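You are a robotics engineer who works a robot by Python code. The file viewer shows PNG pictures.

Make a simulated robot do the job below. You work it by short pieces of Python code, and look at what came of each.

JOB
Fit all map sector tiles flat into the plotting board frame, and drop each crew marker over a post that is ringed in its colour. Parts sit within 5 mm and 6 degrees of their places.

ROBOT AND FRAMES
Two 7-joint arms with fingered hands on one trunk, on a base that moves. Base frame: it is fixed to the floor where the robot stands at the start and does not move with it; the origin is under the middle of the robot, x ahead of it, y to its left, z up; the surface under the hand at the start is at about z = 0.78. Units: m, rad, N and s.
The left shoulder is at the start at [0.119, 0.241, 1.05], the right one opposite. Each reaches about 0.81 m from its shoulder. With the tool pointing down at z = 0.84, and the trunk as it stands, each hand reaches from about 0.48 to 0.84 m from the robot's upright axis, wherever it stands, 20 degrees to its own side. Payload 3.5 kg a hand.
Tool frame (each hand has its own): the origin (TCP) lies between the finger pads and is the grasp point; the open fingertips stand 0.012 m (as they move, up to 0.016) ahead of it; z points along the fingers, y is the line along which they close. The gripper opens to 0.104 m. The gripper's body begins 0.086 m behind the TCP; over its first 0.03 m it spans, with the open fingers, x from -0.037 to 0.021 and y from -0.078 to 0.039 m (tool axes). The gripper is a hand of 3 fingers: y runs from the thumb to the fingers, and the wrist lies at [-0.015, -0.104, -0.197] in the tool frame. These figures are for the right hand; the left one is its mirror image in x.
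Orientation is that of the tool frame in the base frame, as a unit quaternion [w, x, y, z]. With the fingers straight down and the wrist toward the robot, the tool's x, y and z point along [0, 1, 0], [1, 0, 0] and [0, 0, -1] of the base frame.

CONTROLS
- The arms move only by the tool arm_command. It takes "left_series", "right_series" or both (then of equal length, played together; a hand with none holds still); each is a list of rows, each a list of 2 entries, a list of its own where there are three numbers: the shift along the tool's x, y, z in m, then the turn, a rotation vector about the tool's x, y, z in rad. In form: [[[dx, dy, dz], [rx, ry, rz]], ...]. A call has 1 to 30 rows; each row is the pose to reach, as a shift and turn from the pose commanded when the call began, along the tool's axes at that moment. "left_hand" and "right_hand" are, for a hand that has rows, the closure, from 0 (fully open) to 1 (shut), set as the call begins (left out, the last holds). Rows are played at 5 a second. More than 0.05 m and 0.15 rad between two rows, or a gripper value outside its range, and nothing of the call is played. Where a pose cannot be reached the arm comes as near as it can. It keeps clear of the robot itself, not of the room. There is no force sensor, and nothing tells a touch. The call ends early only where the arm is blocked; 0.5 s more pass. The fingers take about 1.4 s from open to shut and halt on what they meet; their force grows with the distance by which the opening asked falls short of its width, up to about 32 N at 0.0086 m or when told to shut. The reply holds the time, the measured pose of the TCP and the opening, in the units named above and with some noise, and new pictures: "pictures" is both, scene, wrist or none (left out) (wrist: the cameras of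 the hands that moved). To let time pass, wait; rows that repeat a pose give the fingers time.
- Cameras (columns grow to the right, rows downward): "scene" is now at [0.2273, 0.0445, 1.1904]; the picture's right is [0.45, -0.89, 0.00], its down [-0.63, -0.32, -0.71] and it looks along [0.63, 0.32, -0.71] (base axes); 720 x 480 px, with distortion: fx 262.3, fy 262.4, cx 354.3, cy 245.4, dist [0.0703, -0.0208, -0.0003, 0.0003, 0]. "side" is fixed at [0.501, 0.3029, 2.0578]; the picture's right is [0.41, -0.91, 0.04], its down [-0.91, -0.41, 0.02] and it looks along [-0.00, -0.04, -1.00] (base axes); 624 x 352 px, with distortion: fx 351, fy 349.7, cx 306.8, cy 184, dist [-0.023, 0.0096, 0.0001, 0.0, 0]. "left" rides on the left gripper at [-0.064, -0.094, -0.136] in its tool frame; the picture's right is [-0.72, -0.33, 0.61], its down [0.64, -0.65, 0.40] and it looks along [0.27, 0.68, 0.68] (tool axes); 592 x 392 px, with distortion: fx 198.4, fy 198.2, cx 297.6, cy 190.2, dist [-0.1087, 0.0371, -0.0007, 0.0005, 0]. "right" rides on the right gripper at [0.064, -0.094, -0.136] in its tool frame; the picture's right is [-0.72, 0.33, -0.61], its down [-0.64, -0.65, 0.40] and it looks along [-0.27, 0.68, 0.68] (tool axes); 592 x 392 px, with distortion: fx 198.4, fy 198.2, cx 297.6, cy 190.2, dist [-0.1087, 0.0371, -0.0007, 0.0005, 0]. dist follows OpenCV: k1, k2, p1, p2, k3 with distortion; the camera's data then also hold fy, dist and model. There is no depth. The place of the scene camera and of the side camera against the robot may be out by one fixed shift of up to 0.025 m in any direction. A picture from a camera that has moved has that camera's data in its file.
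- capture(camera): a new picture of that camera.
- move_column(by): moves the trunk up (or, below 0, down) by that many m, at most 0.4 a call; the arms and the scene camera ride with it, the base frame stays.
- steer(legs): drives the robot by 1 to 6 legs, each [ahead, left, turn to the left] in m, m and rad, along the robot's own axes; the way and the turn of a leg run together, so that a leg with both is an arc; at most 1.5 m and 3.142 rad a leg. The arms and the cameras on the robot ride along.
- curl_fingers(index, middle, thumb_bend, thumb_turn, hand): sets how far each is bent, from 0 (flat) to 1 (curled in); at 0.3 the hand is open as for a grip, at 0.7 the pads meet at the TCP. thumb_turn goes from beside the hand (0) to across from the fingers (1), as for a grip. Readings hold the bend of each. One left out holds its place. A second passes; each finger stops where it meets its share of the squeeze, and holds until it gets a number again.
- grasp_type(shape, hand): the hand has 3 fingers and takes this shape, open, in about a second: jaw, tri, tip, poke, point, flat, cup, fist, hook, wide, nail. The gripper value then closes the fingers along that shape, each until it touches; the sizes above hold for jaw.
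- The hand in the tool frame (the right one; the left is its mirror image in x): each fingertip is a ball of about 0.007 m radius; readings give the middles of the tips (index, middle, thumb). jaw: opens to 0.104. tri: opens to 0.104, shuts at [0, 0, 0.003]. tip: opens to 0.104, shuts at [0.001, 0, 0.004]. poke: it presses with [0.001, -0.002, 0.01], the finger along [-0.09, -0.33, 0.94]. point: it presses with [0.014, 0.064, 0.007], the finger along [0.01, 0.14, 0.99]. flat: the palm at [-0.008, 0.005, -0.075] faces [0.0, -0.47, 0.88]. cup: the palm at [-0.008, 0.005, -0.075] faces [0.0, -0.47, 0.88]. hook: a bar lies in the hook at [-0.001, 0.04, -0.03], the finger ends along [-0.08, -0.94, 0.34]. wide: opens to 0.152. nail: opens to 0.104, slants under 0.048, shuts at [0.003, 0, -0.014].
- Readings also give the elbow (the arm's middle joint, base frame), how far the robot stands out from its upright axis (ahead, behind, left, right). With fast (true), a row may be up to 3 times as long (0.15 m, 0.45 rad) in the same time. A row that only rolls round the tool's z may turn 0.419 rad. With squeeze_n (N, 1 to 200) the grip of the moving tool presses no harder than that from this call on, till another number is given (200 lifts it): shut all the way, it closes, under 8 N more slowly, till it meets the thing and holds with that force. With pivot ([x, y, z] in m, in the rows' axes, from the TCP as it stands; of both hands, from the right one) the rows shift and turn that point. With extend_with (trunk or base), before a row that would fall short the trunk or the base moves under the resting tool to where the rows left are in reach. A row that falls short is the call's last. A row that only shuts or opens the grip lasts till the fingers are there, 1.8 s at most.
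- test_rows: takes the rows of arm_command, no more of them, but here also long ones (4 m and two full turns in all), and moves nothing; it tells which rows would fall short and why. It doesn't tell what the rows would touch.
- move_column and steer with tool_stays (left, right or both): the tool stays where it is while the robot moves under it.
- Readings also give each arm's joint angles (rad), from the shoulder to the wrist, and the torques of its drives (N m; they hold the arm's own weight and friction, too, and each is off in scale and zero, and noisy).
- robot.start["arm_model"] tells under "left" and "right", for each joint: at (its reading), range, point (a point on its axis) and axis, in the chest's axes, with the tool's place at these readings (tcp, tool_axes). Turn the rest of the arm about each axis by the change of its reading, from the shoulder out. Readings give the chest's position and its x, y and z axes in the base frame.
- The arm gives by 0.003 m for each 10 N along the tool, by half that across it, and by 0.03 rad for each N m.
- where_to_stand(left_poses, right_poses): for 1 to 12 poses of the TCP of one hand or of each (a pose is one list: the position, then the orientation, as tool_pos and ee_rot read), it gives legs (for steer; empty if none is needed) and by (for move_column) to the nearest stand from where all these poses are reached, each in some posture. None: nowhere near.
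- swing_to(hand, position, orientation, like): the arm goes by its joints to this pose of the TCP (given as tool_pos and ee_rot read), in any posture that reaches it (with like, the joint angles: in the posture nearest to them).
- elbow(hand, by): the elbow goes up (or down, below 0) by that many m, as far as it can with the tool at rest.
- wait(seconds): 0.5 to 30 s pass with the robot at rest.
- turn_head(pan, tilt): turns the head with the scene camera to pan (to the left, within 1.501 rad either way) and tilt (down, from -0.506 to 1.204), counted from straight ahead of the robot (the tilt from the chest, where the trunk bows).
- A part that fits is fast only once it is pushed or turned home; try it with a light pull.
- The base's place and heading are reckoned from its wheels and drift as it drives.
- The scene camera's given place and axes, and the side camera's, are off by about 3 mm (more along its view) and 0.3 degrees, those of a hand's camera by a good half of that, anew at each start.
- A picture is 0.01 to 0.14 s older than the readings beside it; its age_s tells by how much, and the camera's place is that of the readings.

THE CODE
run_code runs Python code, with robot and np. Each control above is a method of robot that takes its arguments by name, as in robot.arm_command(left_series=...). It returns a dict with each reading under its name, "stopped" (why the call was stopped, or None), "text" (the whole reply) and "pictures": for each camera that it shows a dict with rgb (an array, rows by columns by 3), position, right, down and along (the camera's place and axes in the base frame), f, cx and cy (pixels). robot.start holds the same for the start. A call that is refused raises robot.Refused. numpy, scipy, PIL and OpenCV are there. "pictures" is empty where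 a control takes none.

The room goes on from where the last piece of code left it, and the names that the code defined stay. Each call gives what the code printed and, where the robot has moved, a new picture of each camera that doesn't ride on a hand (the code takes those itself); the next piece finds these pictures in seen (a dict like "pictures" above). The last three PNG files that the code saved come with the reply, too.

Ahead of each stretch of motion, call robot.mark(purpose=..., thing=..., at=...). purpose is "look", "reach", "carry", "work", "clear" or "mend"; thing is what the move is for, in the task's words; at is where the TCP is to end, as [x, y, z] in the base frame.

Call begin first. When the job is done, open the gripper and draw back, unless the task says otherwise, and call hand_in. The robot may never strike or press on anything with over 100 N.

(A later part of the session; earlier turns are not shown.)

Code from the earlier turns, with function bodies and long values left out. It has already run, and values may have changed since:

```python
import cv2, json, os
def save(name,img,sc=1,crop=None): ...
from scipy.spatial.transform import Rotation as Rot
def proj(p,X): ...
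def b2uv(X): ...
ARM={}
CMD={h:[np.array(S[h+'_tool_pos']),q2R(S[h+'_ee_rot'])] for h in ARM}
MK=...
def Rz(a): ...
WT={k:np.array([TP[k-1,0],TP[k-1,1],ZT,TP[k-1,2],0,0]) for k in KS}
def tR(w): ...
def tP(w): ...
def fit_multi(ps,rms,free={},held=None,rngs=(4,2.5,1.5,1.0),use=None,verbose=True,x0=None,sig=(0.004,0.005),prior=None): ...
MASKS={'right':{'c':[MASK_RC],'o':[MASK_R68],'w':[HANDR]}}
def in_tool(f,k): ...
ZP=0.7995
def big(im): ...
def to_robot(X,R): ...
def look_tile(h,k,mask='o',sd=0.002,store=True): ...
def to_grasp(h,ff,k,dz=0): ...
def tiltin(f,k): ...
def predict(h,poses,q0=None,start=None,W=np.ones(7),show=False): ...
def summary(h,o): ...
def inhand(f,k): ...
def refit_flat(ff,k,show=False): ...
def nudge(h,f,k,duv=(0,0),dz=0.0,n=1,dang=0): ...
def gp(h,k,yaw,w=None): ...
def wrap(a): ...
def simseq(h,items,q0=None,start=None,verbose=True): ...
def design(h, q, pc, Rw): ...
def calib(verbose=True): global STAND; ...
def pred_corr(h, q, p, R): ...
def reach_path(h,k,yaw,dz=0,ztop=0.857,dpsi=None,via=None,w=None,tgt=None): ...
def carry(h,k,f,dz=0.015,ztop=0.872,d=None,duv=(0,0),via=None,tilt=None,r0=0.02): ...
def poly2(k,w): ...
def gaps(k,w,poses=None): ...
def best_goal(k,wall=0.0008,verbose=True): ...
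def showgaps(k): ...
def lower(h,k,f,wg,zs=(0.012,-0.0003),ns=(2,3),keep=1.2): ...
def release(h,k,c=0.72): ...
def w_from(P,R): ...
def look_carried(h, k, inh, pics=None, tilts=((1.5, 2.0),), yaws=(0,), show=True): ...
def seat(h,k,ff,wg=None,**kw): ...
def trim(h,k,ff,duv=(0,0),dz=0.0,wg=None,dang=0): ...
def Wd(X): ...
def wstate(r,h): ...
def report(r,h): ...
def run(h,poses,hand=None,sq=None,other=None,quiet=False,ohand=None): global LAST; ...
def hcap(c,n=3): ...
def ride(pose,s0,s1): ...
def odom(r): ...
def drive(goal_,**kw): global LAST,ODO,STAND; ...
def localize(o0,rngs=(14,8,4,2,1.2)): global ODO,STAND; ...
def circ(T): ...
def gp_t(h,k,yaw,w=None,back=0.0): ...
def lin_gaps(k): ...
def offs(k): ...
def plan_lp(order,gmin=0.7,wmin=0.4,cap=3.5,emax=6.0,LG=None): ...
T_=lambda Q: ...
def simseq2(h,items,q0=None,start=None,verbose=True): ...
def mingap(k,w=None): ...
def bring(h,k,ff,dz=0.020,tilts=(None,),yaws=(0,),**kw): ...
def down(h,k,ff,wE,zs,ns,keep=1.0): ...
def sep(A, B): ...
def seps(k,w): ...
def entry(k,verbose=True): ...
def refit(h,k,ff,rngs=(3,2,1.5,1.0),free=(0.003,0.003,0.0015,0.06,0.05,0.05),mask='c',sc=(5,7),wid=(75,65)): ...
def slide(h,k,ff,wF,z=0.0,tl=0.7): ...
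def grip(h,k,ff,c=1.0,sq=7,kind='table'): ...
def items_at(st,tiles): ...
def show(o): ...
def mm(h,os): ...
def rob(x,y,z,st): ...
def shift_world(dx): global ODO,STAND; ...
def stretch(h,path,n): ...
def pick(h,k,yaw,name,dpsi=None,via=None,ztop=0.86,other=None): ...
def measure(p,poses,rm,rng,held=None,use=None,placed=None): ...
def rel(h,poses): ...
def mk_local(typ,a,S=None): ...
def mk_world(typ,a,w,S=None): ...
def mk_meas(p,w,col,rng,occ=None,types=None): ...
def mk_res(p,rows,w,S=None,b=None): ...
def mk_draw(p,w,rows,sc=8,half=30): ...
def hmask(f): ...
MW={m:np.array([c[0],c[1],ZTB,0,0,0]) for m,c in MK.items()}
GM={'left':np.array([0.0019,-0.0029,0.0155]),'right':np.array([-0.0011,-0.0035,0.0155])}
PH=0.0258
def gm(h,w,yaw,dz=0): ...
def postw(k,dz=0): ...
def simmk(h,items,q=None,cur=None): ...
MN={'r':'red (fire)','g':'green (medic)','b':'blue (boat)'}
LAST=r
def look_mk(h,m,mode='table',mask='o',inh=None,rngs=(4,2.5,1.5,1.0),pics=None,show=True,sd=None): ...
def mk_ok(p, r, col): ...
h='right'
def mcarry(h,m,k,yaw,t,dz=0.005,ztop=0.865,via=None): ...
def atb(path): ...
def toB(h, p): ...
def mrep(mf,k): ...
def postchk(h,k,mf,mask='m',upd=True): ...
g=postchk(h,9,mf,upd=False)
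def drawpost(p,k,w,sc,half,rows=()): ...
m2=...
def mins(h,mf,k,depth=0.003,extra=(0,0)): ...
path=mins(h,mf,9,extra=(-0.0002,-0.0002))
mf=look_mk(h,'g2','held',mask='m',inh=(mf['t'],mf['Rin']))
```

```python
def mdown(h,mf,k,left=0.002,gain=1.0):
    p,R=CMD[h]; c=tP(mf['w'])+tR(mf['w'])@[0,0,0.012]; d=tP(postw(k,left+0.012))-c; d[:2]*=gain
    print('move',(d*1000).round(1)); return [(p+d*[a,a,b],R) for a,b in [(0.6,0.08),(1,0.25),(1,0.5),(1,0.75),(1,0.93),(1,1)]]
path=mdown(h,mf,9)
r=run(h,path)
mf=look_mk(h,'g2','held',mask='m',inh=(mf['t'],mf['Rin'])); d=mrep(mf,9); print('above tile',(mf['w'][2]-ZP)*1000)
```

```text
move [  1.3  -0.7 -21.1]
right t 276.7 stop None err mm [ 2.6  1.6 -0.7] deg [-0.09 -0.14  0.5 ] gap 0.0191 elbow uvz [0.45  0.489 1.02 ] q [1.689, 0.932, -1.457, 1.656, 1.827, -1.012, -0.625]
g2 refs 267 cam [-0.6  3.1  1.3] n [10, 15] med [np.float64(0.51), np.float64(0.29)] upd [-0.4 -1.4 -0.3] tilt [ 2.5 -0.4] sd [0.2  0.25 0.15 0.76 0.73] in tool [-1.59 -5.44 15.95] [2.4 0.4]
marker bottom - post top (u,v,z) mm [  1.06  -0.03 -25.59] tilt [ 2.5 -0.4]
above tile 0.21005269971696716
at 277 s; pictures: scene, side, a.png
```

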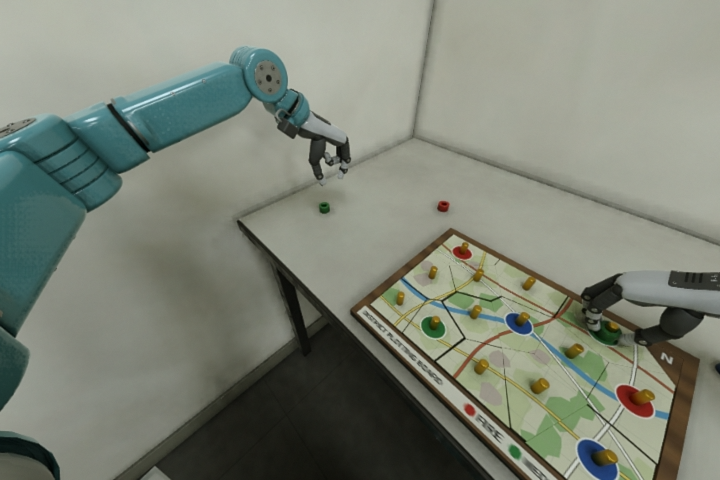

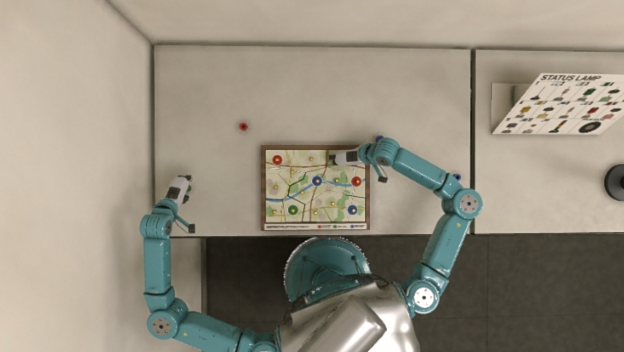

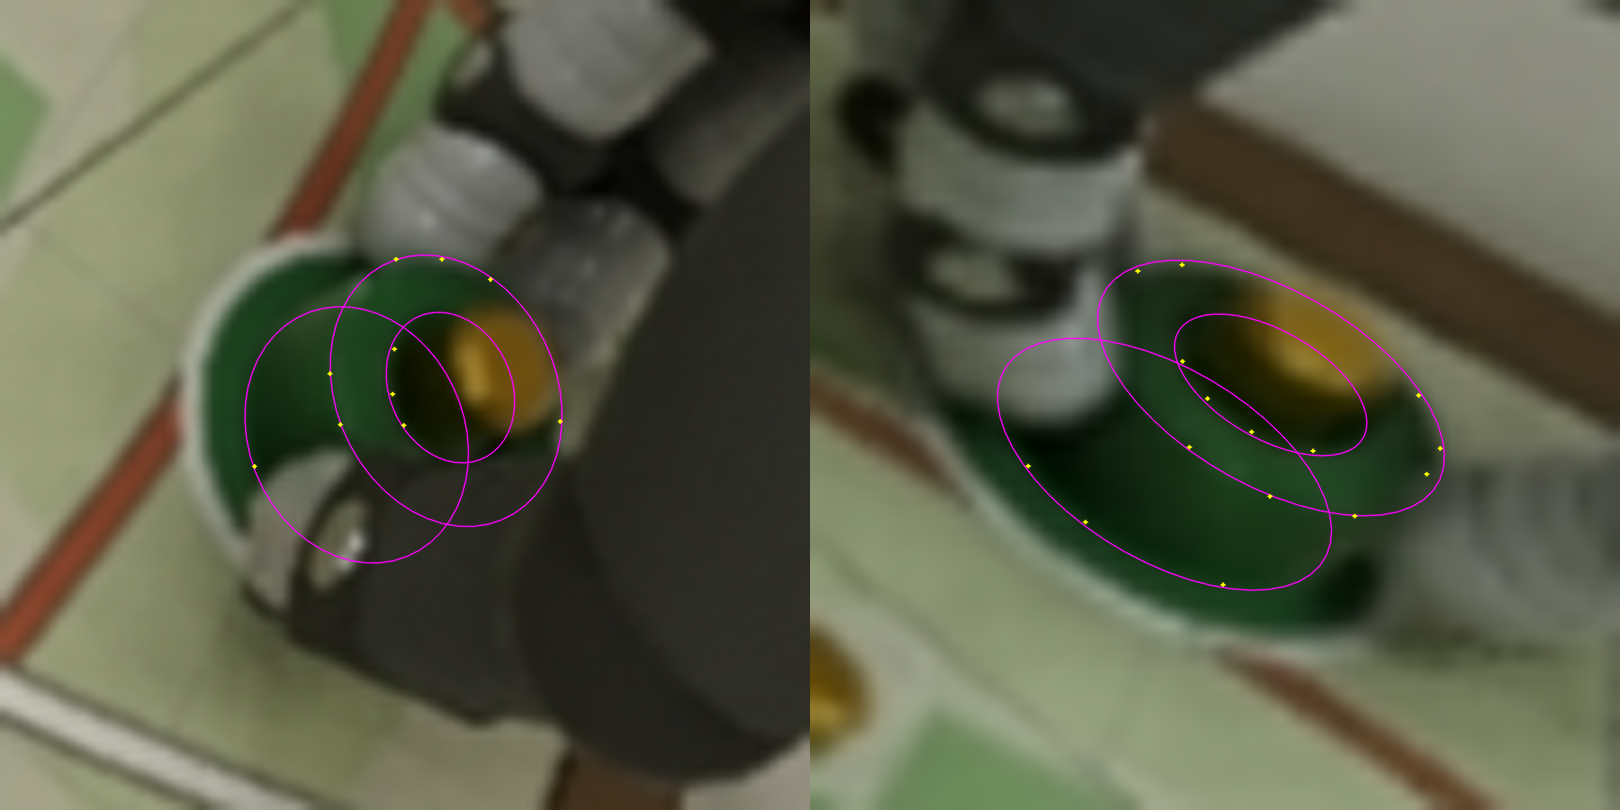

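```python
robot.mark(purpose='clear',thing='green crew marker',at=toB(h,CMD[h][0]+[0,0,0.045]))
r=run(h,[tuple(CMD[h])],hand=0.54)
# bring my record of the commanded pose in line with the readings
CMD[h]=[CMD[h][0]+[0.0016,0.0023,0.0003],Rz(np.radians(0.5))@CMD[h][1]]
for h_ in ARM:
    p,R=wstate(LAST,h_); print(h_,((p-CMD[h_][0])*1000).round(1),np.degrees(Rot.from_matrix(R@CMD[h_][1].T).as_rotvec()).round(2))
MW['g2']=postw(9); MK['g2']=MW['g2'][:3].copy()
m2=look_mk(h,'g2','table',mask='mo'); mrep(m2,9)
path=reach_path(h,'r2',110,dz=0.001,ztop=0.862,tgt=gm(h,MW['r2'],110))
for p,R in path: print((b2uv(p)*1000).round(0),round(p[2],4),end=' | ')
```

```text
right t 278.3 stop None err mm [ 2.5  1.5 -0.8] deg [-0.09 -0.14  0.5 ] gap 0.0445 elbow uvz [0.45  0.489 1.02 ] q [1.689, 0.932, -1.457, 1.656, 1.827, -1.012, -0.623]
left [-0.9 -1.5 -1.8] [-0.2   0.3   0.35]
right [ 0.9 -0.8 -1.1] [-0.09 -0.14 -0.  ]
g2 refs 265 cam [-0.6  3.1  1.3] n [14, 19] med [np.float64(0.58), np.float64(0.85)] upd [ 1.  -0.3 -0.1] tilt [0.1 0. ] sd [0.1  0.13 0.14 0.21 0.17] in tool [-1.39 -5.3  16.18] [ 0.  -0.1]
marker bottom - post top (u,v,z) mm [  0.95  -0.34 -25.89] tilt [0.1 0. ]
reach r2 10 corr [-0.4  4.2  1. ] margin 0.80 (j5 row 9/10) q4min 1.57 |q6|min 1.04 q2max 1.33 elbow z 1.026..1.028 u 0.45..0.54 wrist u 0.22 qend [ 1.59  1.31 -1.43  1.57  2.06 -1.08 -1.05]
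[112. 633.] 0.8326 | [120. 634.] 0.8544 | [154. 638.] 0.8608 | [192. 642.] 0.862 | [230. 646.] 0.8619 | [268. 650.] 0.8595 | [297. 653.] 0.8483 | [297. 653.] 0.8239 | [297. 653.] 0.8069 | [297. 653.] 0.7973 |
at 278 s; pictures: scene, side, a.png
```

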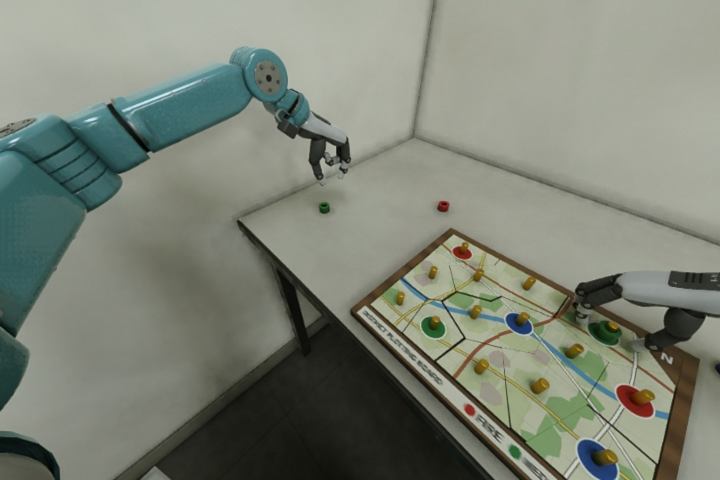

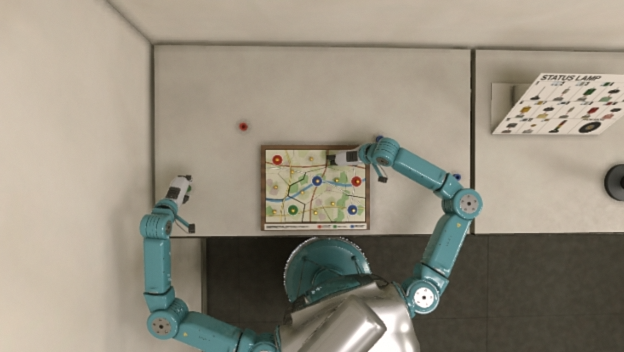

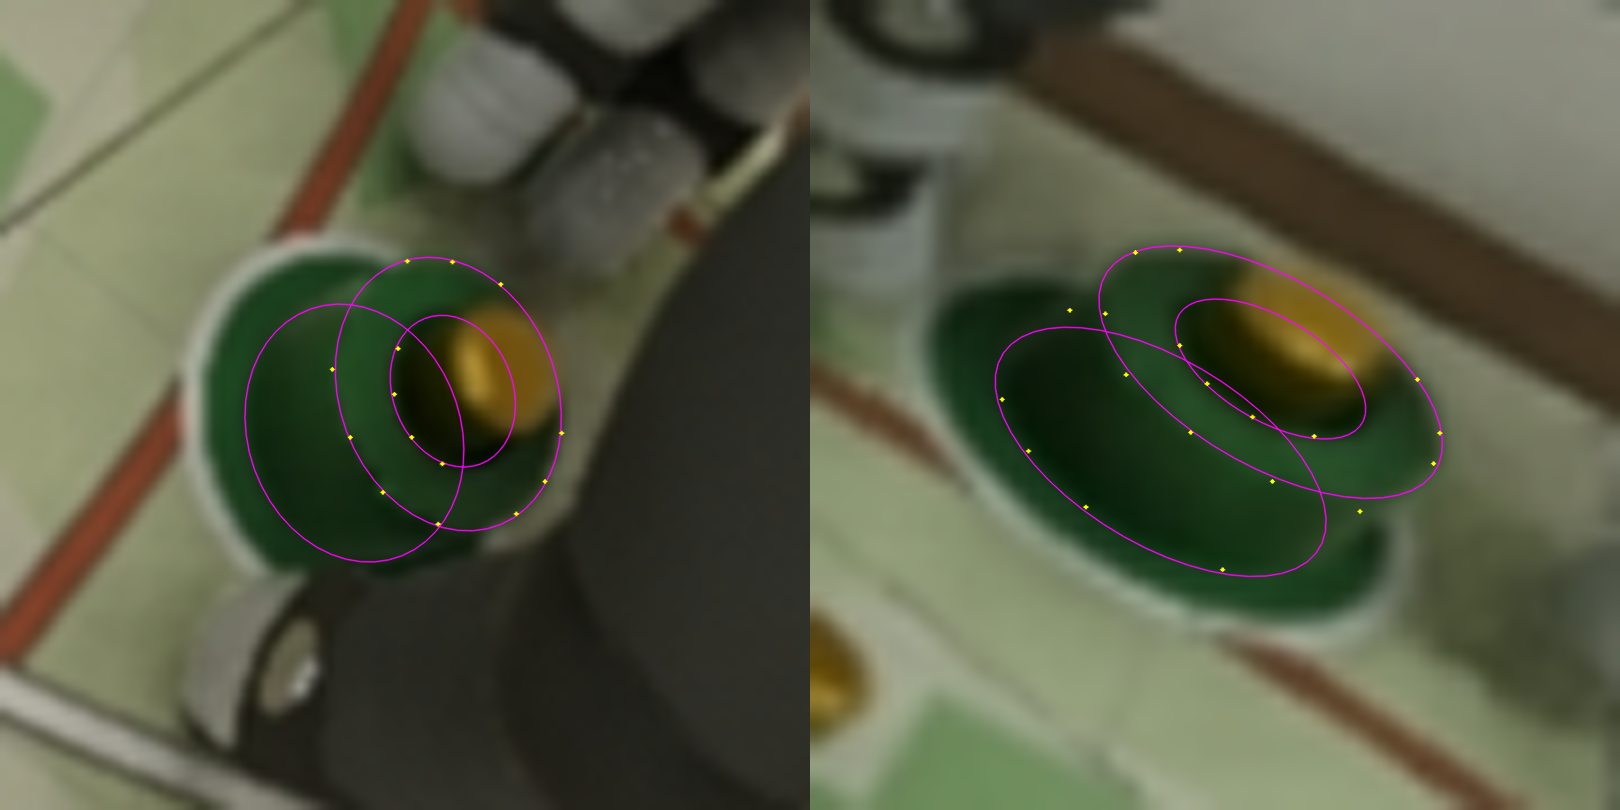

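```python
robot.mark(purpose='reach',thing='red crew marker',at=toB(h,path[-1][0]))
r=run(h,path,hand=0.52)
mf=look_mk(h,'r2','table',mask='mo'); print('off',((mf['t']-GM[h])*1000).round(1))
save('b.png',mf['pics'][0]['rgb'],2)
```

```text
right t 280.8 stop None err mm [ 1.   0.4 -2.9] deg [ 0.02 -0.11 -0.15] gap 0.0484 elbow uvz [0.539 0.417 1.028] q [1.597, 1.318, -1.442, 1.578, 2.061, -1.073, -1.056]
r2 refs 93 cam [1.8 3.9 2.2] n [28] med [np.float64(0.8)] upd [0.1 0.2 0.3] tilt [-0. -0.] sd [0.25 0.2  0.38 0.17 0.17] in tool [-0.07 -3.13 14.63] [-0.3  0.1]
off [ 1.   0.4 -0.9]
at 281 s; pictures: scene, side, a.png, b.png
```

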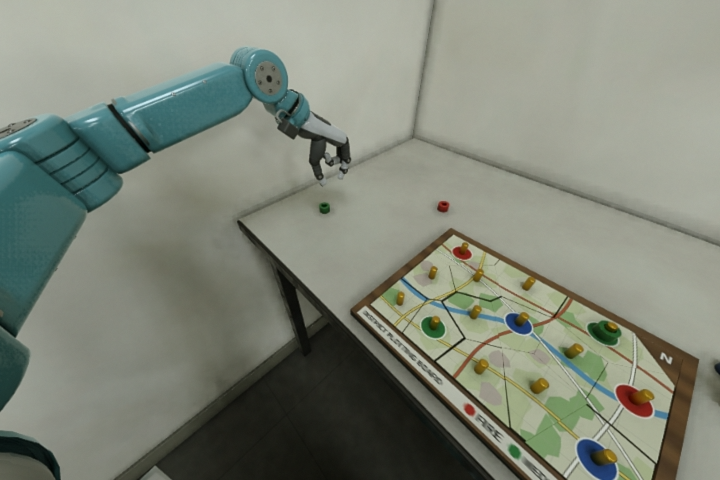

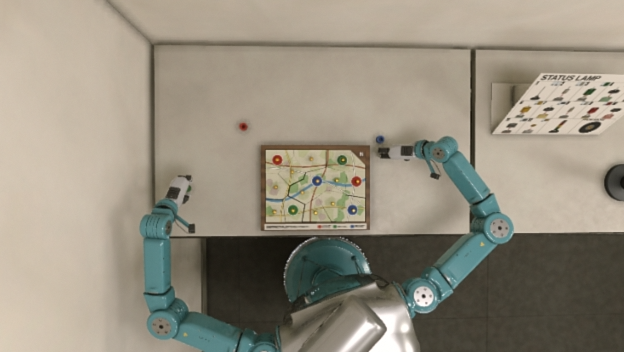

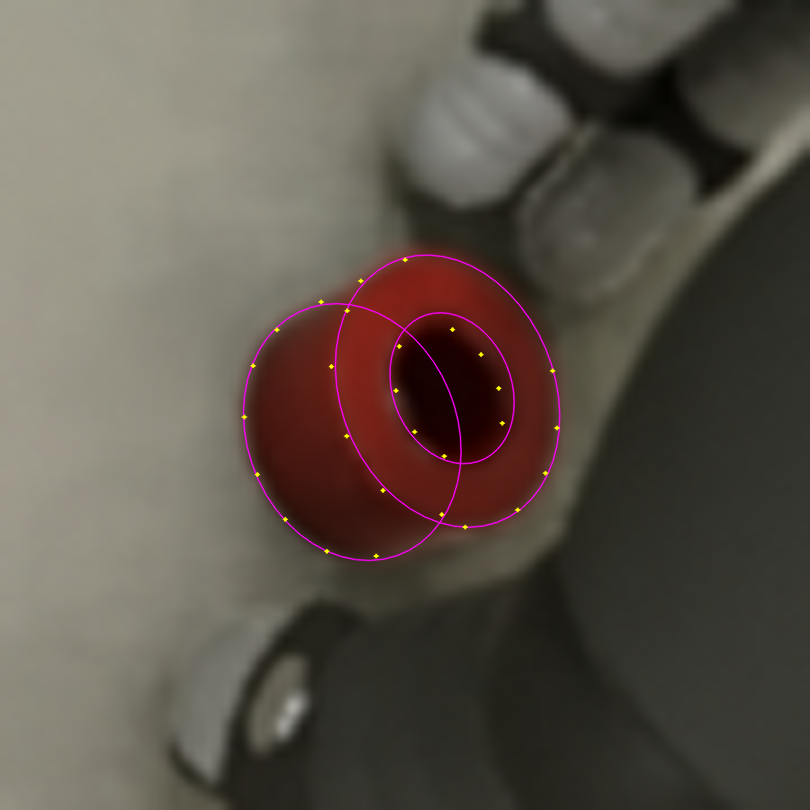

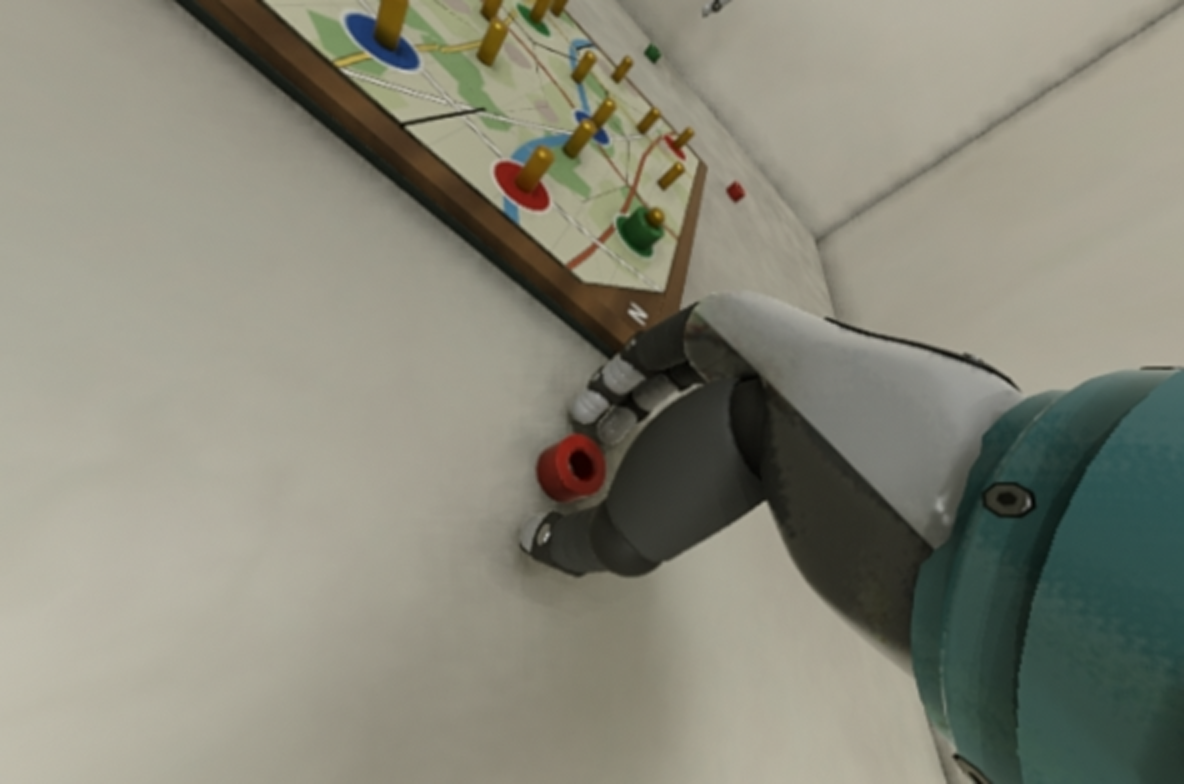

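```python
def mgrip(h,m,mf):
    r=run(h,[tuple(CMD[h])],hand=1.0,sq=8); print(r[h+'_fingertips'])
    t=mf['t'].copy(); t[1]=GM[h][1]-0.002
    return look_mk(h,m,'held',mask='m',inh=(t,mf['Rin']),sd=[0.002,0.002,0.0004,1e-5,0.02,0.02])
mf=mgrip(h,'r2',mf)
path=mcarry(h,'r2',13,115,mf['t'])
for p,R in path: print((b2uv(p)*1000).round(0),round(p[2],4),end=' | ')
```

```text
right t 282.4 stop None err mm [ 0.9  0.6 -2.7] deg [ 0.04 -0.23 -0.15] gap 0.0207 elbow uvz [0.539 0.417 1.028] q [1.597, 1.318, -1.44, 1.578, 2.059, -1.073, -1.054]
[[0.0065, 0.0153, 0.0039], [-0.0108, 0.0161, 0.0036], [0.0002, -0.0198, 0.002]]
r2 refs 95 cam [1.7 4.  2.1] n [21] med [np.float64(0.77)] upd [-0.3  0.5  0.5] tilt [ 0.9 -0.3] sd [0.42 0.28 0.53 0.69 0.7 ] in tool [-0.6  -5.18 14.14] [0.6 0.3]
reach 13 9 corr [-0.9  3.9  1.1] margin 0.46 (j4 row 8/9) q4min 1.58 |q6|min 1.00 q2max 1.33 elbow z 1.032..1.036 u 0.52..0.54 wrist u 0.27 qend [ 1.71  1.21 -1.44  2.05  1.81 -1.   -0.48]
[297. 653.] 0.8133 | [297. 653.] 0.8384 | [282. 642.] 0.8607 | [251. 620.] 0.8646 | [221. 598.] 0.8649 | [196. 580.] 0.8636 | [177. 566.] 0.86 | [165. 557.] 0.8525 | [164. 557.] 0.8434 |
at 282 s; pictures: scene, side, a.png
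```

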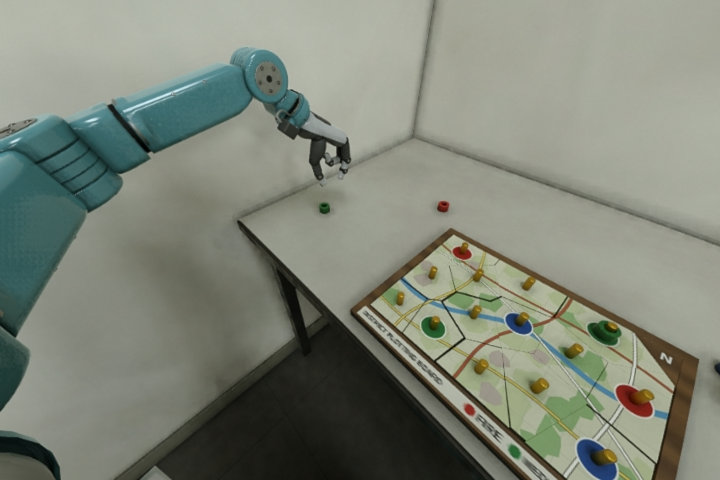

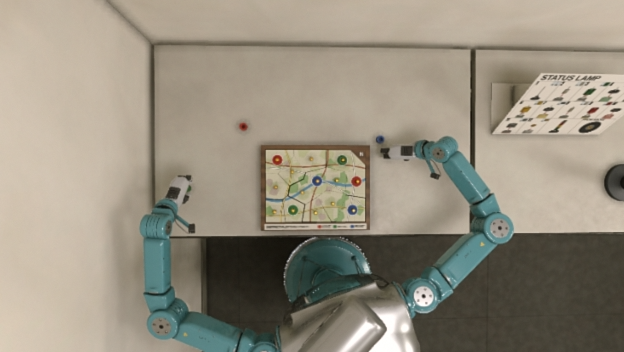

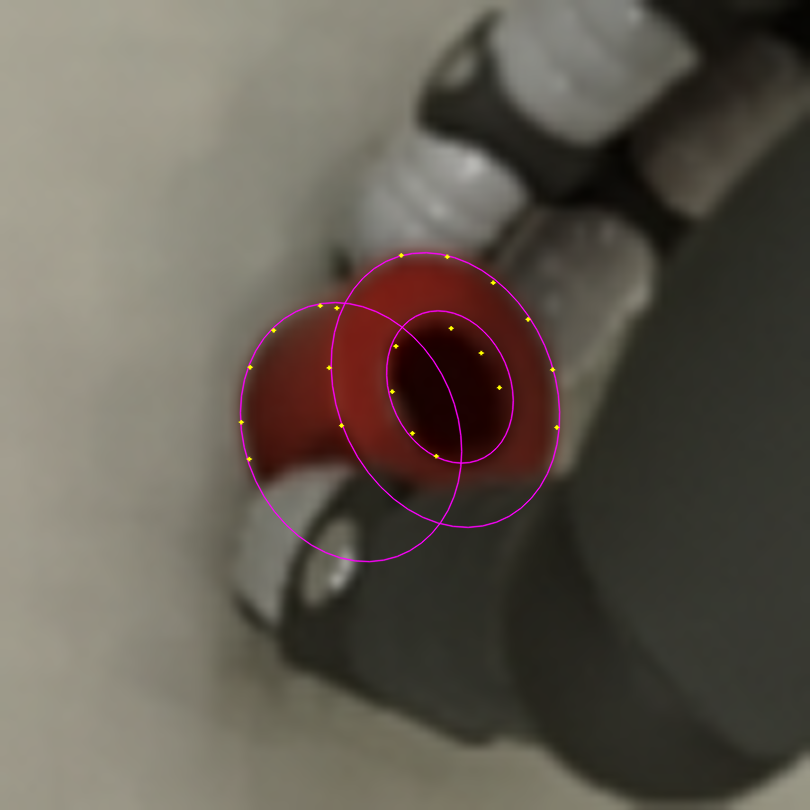

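```python
path=mcarry(h,'r2',13,115,mf['t']+[-0.0005,0,0.001],dz=0.0055)
robot.mark(purpose='carry',thing='red crew marker',at=toB(h,path[-1][0]-[0,0,0.028]))
r=run(h,path)
def mhover(h,m,k,mf):
    mf=look_mk(h,m,'held',mask='m',inh=(mf['t'],mf['Rin']),show=False); g=postchk(h,k,mf,upd=False); WT[k][:2]=g[0]['poses'][k][:2]; mrep(mf,k)
    ims=[drawpost(mf['ps'][0],k,mf['w'],9,45,mf['rows'][0])]+([drawpost(mf['ps'][1],k,mf['w'],15,27,mf['rows'][1])] if len(mf['ps'])>1 else []); save('a.png',np.hstack(ims)); return mf
mf=mhover(h,'r2',13,mf)
```

```text
reach 13 9 corr [-0.9  3.9  1.1] margin 0.46 (j4 row 8/9) q4min 1.58 |q6|min 1.01 q2max 1.33 elbow z 1.032..1.036 u 0.52..0.54 wrist u 0.27 qend [ 1.72  1.21 -1.44  2.05  1.81 -1.01 -0.47]
right t 284.6 stop None err mm [-0.5  1.2 -0.6] deg [-0.11 -0.02 -0.09] gap 0.0182 elbow uvz [0.516 0.442 1.033] q [1.696, 1.211, -1.421, 2.056, 1.796, -1.009, -0.463]
r2 refs 213 cam [-0.4  4.2  0.2] n [18, 25] med [np.float64(0.79), np.float64(1.06)] upd [ 0.1  0.3 -0.3] tilt [ 1.3 -0.1] sd [0.17 0.14 0.12 0.55 0.62] in tool [-0.91 -5.27 14.41] [1.3 0.2]
post 13 shift [ 0.17 -0.28  0.07] sd [0.05 0.06] n [25, 27]
marker bottom - post top (u,v,z) mm [-1.62  0.14  4.95] tilt [ 1.3 -0.1]
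at 285 s; pictures: scene, side, a.png
```

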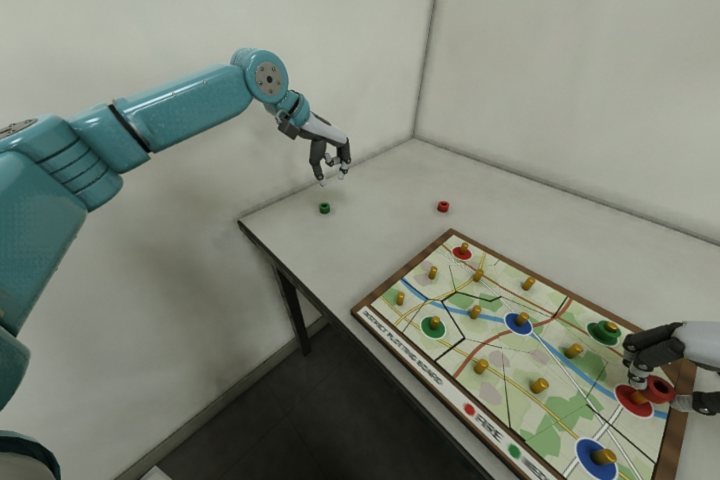

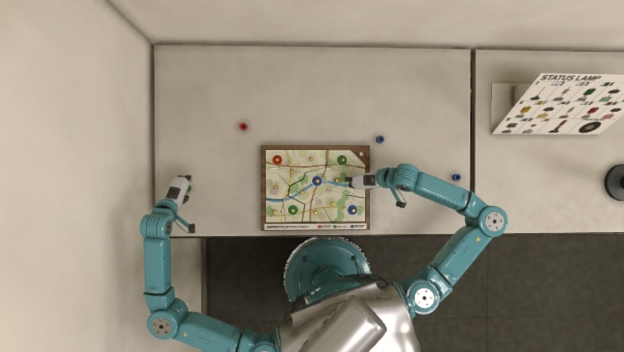

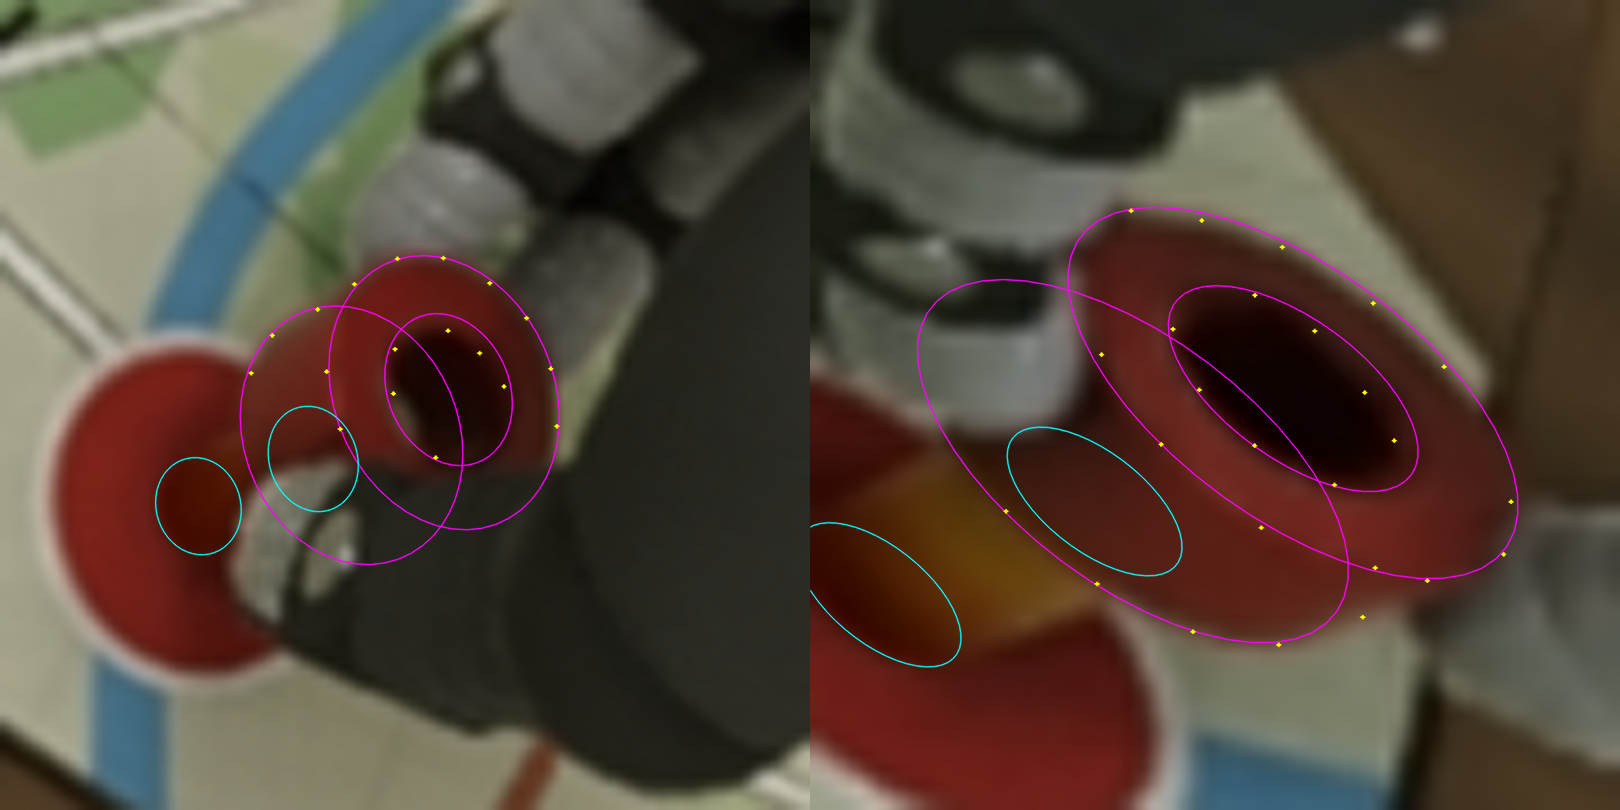

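```python
path=mins(h,mf,13,depth=0.0035,extra=(0.0004,0))
r=run(h,path)
mf=look_mk(h,'r2','held',mask='m',inh=(mf['t'],mf['Rin'])); d=mrep(mf,13)
```

```text
move [ 0.4 -1.2 -8.4]
right t 286.0 stop None err mm [-0.8  1.3 -2.1] deg [-0.11 -0.02 -0.09] gap 0.0181 elbow uvz [0.518 0.442 1.032] q [1.676, 1.218, -1.426, 2.056, 1.787, -0.99, -0.476]
r2 refs 215 cam [1.  3.3 0.9] n [16, 18] med [np.float64(1.13), np.float64(1.36)] upd [0.3 0.7 0.4] tilt [ 4.4 -1.6] sd [0.23 0.19 0.16 0.7  0.75] in tool [-1.59 -5.61 14.  ] [4.4 1.7]
marker bottom - post top (u,v,z) mm [ 1.05  0.65 -3.16] tilt [ 4.4 -1.6]
at 286 s; pictures: scene, side, a.png
```

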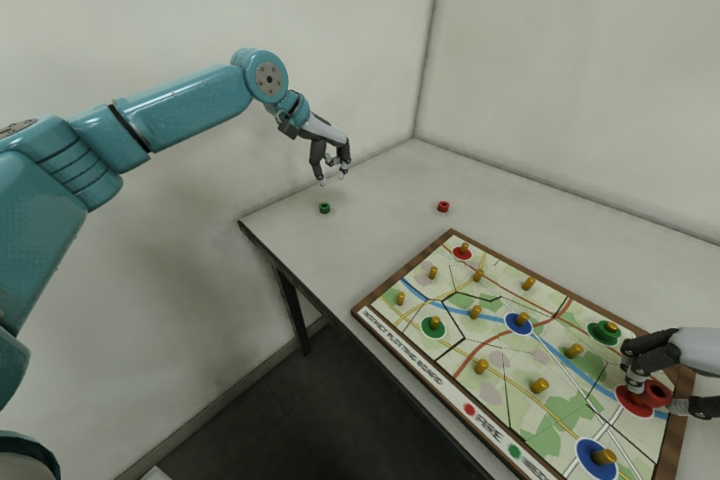

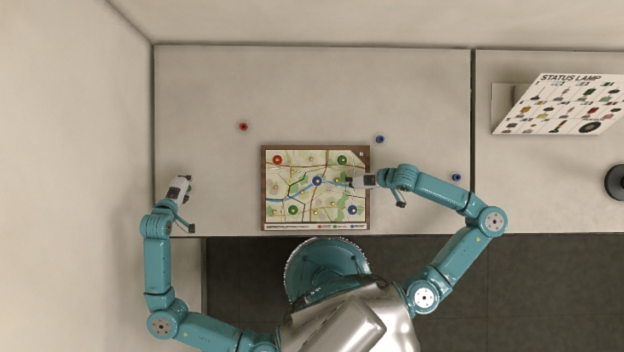

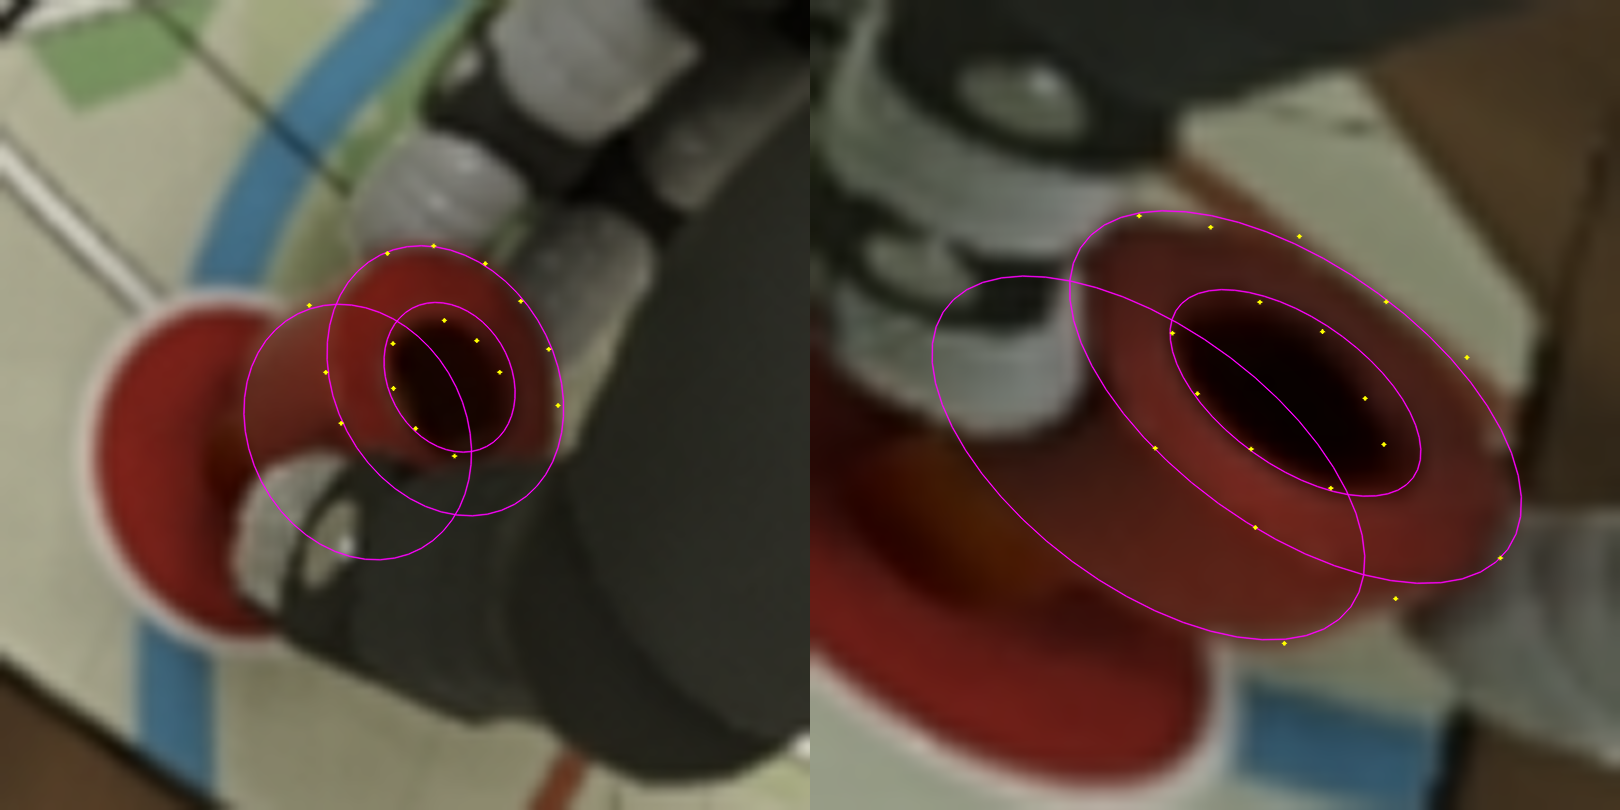

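```python
def rigid(mf,t):
    m=dict(mf); m['t']=np.array(t); m['Rin']=np.diag([1.,-1,-1])@Rz(0) if False else mf['Rin']; w=w_from(mf['pw']+mf['Rw']@t,tR(postw(9))); m['w']=w; m['Rin']=mf['Rw'].T@tR(w); return m
mf=rigid(mf,np.array([-0.00091,-0.00527,0.01441])); mrep(mf,13)
path=mdown(h,mf,13,left=0.0025,gain=0.7)
r=run(h,path)
mf=look_mk(h,'r2','held',mask='m',inh=(mf['t'],mf['Rin']),sd=[0.001,0.001,0.001,1e-5,0.015,0.015]); d=mrep(mf,13); print('above tile',(mf['w'][2]-ZP)*1000)
```

```text
marker bottom - post top (u,v,z) mm [ 0.72 -0.03 -3.58] tilt [0. 0.]
move [ -0.2   0.5 -19.7]
right t 287.3 stop None err mm [-0.8  0.4  0.7] deg [-0.11 -0.02 -0.23] gap 0.018 elbow uvz [0.517 0.444 1.026] q [1.635, 1.215, -1.442, 2.051, 1.758, -0.951, -0.489]
r2 refs 217 cam [1.  4.3 0.9] n [12, 15] med [np.float64(0.69), np.float64(0.6)] upd [ 0.1 -0.2  0. ] tilt [ 2.3 -1.2] sd [0.18 0.2  0.13 0.62 0.62] in tool [-0.73 -5.41 14.37] [2.3 1.2]
marker bottom - post top (u,v,z) mm [  0.52  -0.6  -21.83] tilt [ 2.3 -1.2]
above tile 3.967811987084957
at 287 s; pictures: scene, side, a.png
```

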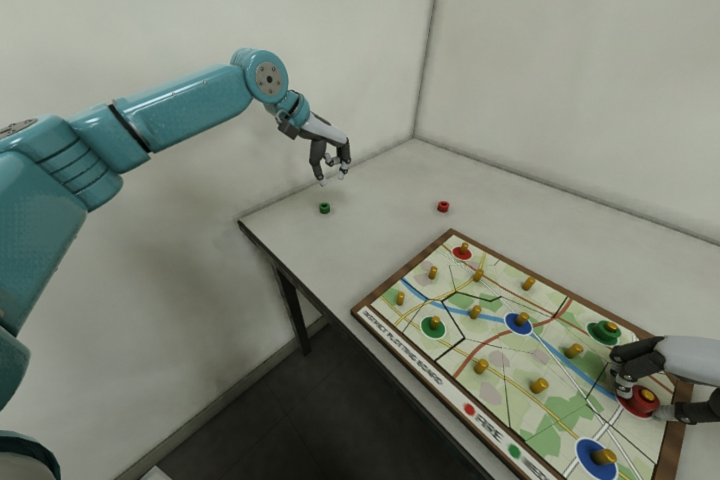

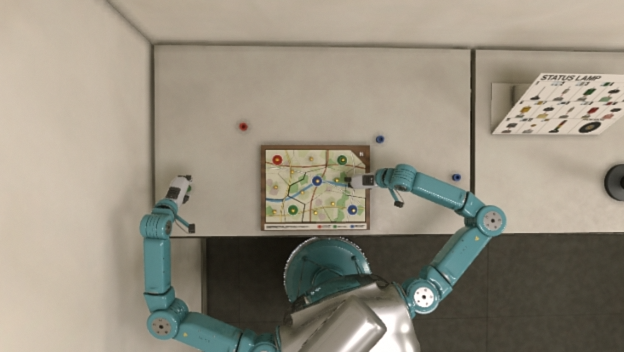

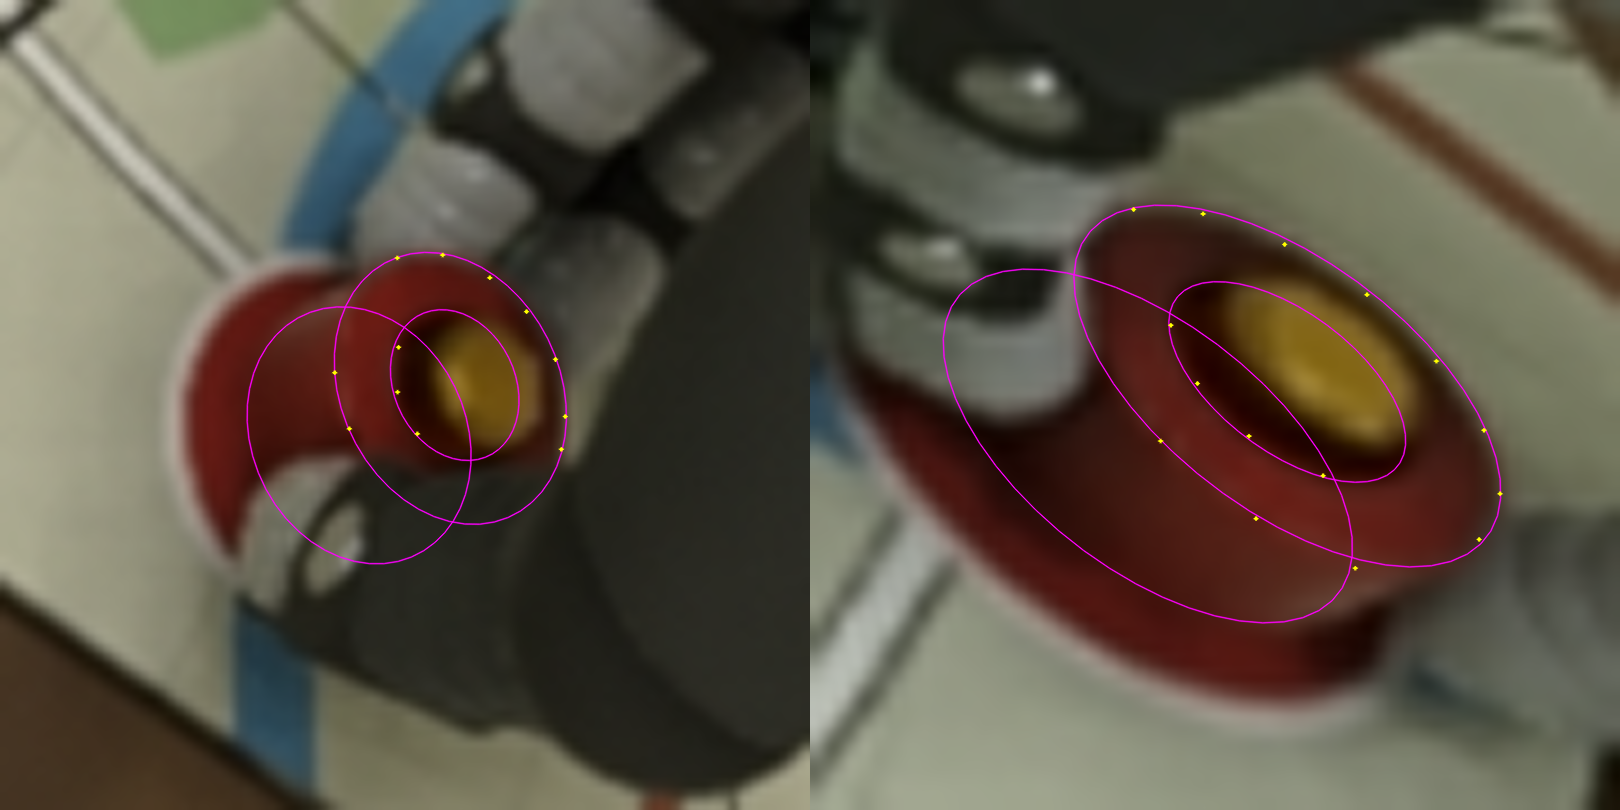

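```python
def mrel(h,m,k,mf,c=0.54):
    dz=max(0,mf['w'][2]-ZP-0.0015); p,R=CMD[h]
    robot.mark(purpose='clear',thing=MN[m[0]]+' crew marker' if m[0] in MN else 'crew marker',at=toB(h,p+[0,0,0.045]))
    r=run(h,[(p-[0,0,dz*s],R) for s in (0.6,1,1)] if dz>0.001 else [(p,R)],hand=c)
    MW[m]=postw(k); MK[m]=MW[m][:3].copy(); m2=look_mk(h,m,'table',mask='mo',sd=[0.002,0.002,0.003,1e-5,0.01,0.01]); mrep(m2,k); return m2
print(MN)
m2=mrel(h,'r2',13,mf)
path=reach_path(h,'b1',100,dz=0.002,ztop=0.862,tgt=gm(h,MW['b1'],100))
for p,R in path: print((b2uv(p)*1000).round(0),round(p[2],4),end=' | ')
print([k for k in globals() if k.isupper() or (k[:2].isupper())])
```

```text
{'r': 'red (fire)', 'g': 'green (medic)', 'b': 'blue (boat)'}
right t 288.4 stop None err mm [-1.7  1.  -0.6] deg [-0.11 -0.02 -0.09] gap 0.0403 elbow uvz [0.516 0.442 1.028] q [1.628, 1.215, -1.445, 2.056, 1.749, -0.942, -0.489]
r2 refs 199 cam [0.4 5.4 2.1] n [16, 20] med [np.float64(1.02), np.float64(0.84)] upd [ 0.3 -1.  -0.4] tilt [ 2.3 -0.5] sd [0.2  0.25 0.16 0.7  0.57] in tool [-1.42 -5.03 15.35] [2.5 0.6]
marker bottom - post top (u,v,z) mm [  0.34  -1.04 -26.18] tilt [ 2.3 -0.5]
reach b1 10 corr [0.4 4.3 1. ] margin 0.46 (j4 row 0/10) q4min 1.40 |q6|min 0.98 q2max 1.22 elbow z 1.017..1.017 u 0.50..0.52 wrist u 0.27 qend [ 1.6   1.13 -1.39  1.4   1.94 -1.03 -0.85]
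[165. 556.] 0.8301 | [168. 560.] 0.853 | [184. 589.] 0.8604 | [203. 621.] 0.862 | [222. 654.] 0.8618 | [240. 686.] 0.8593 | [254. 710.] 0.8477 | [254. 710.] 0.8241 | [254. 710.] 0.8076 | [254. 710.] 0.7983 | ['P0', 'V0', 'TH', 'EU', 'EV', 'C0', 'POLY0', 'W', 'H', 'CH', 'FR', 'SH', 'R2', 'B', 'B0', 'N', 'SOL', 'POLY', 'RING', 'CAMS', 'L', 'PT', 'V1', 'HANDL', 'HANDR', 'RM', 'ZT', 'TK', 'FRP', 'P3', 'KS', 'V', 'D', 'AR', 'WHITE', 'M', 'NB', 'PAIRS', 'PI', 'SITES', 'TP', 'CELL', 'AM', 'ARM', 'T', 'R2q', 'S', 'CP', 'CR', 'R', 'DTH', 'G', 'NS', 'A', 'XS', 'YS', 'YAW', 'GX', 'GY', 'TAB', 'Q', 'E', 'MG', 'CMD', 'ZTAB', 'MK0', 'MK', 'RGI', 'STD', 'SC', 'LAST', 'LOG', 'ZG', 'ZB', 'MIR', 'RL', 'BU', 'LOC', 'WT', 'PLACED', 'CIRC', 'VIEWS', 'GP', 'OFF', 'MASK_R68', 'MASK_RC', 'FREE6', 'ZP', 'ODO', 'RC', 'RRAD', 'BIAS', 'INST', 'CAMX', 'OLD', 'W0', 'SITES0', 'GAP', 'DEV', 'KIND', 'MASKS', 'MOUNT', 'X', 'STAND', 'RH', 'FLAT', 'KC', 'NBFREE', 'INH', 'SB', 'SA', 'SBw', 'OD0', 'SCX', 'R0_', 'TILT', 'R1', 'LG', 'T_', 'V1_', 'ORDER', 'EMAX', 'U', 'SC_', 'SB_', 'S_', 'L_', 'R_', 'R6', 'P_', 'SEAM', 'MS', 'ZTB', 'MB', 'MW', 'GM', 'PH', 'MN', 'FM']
at 289 s; pictures: scene, side, a.png
```

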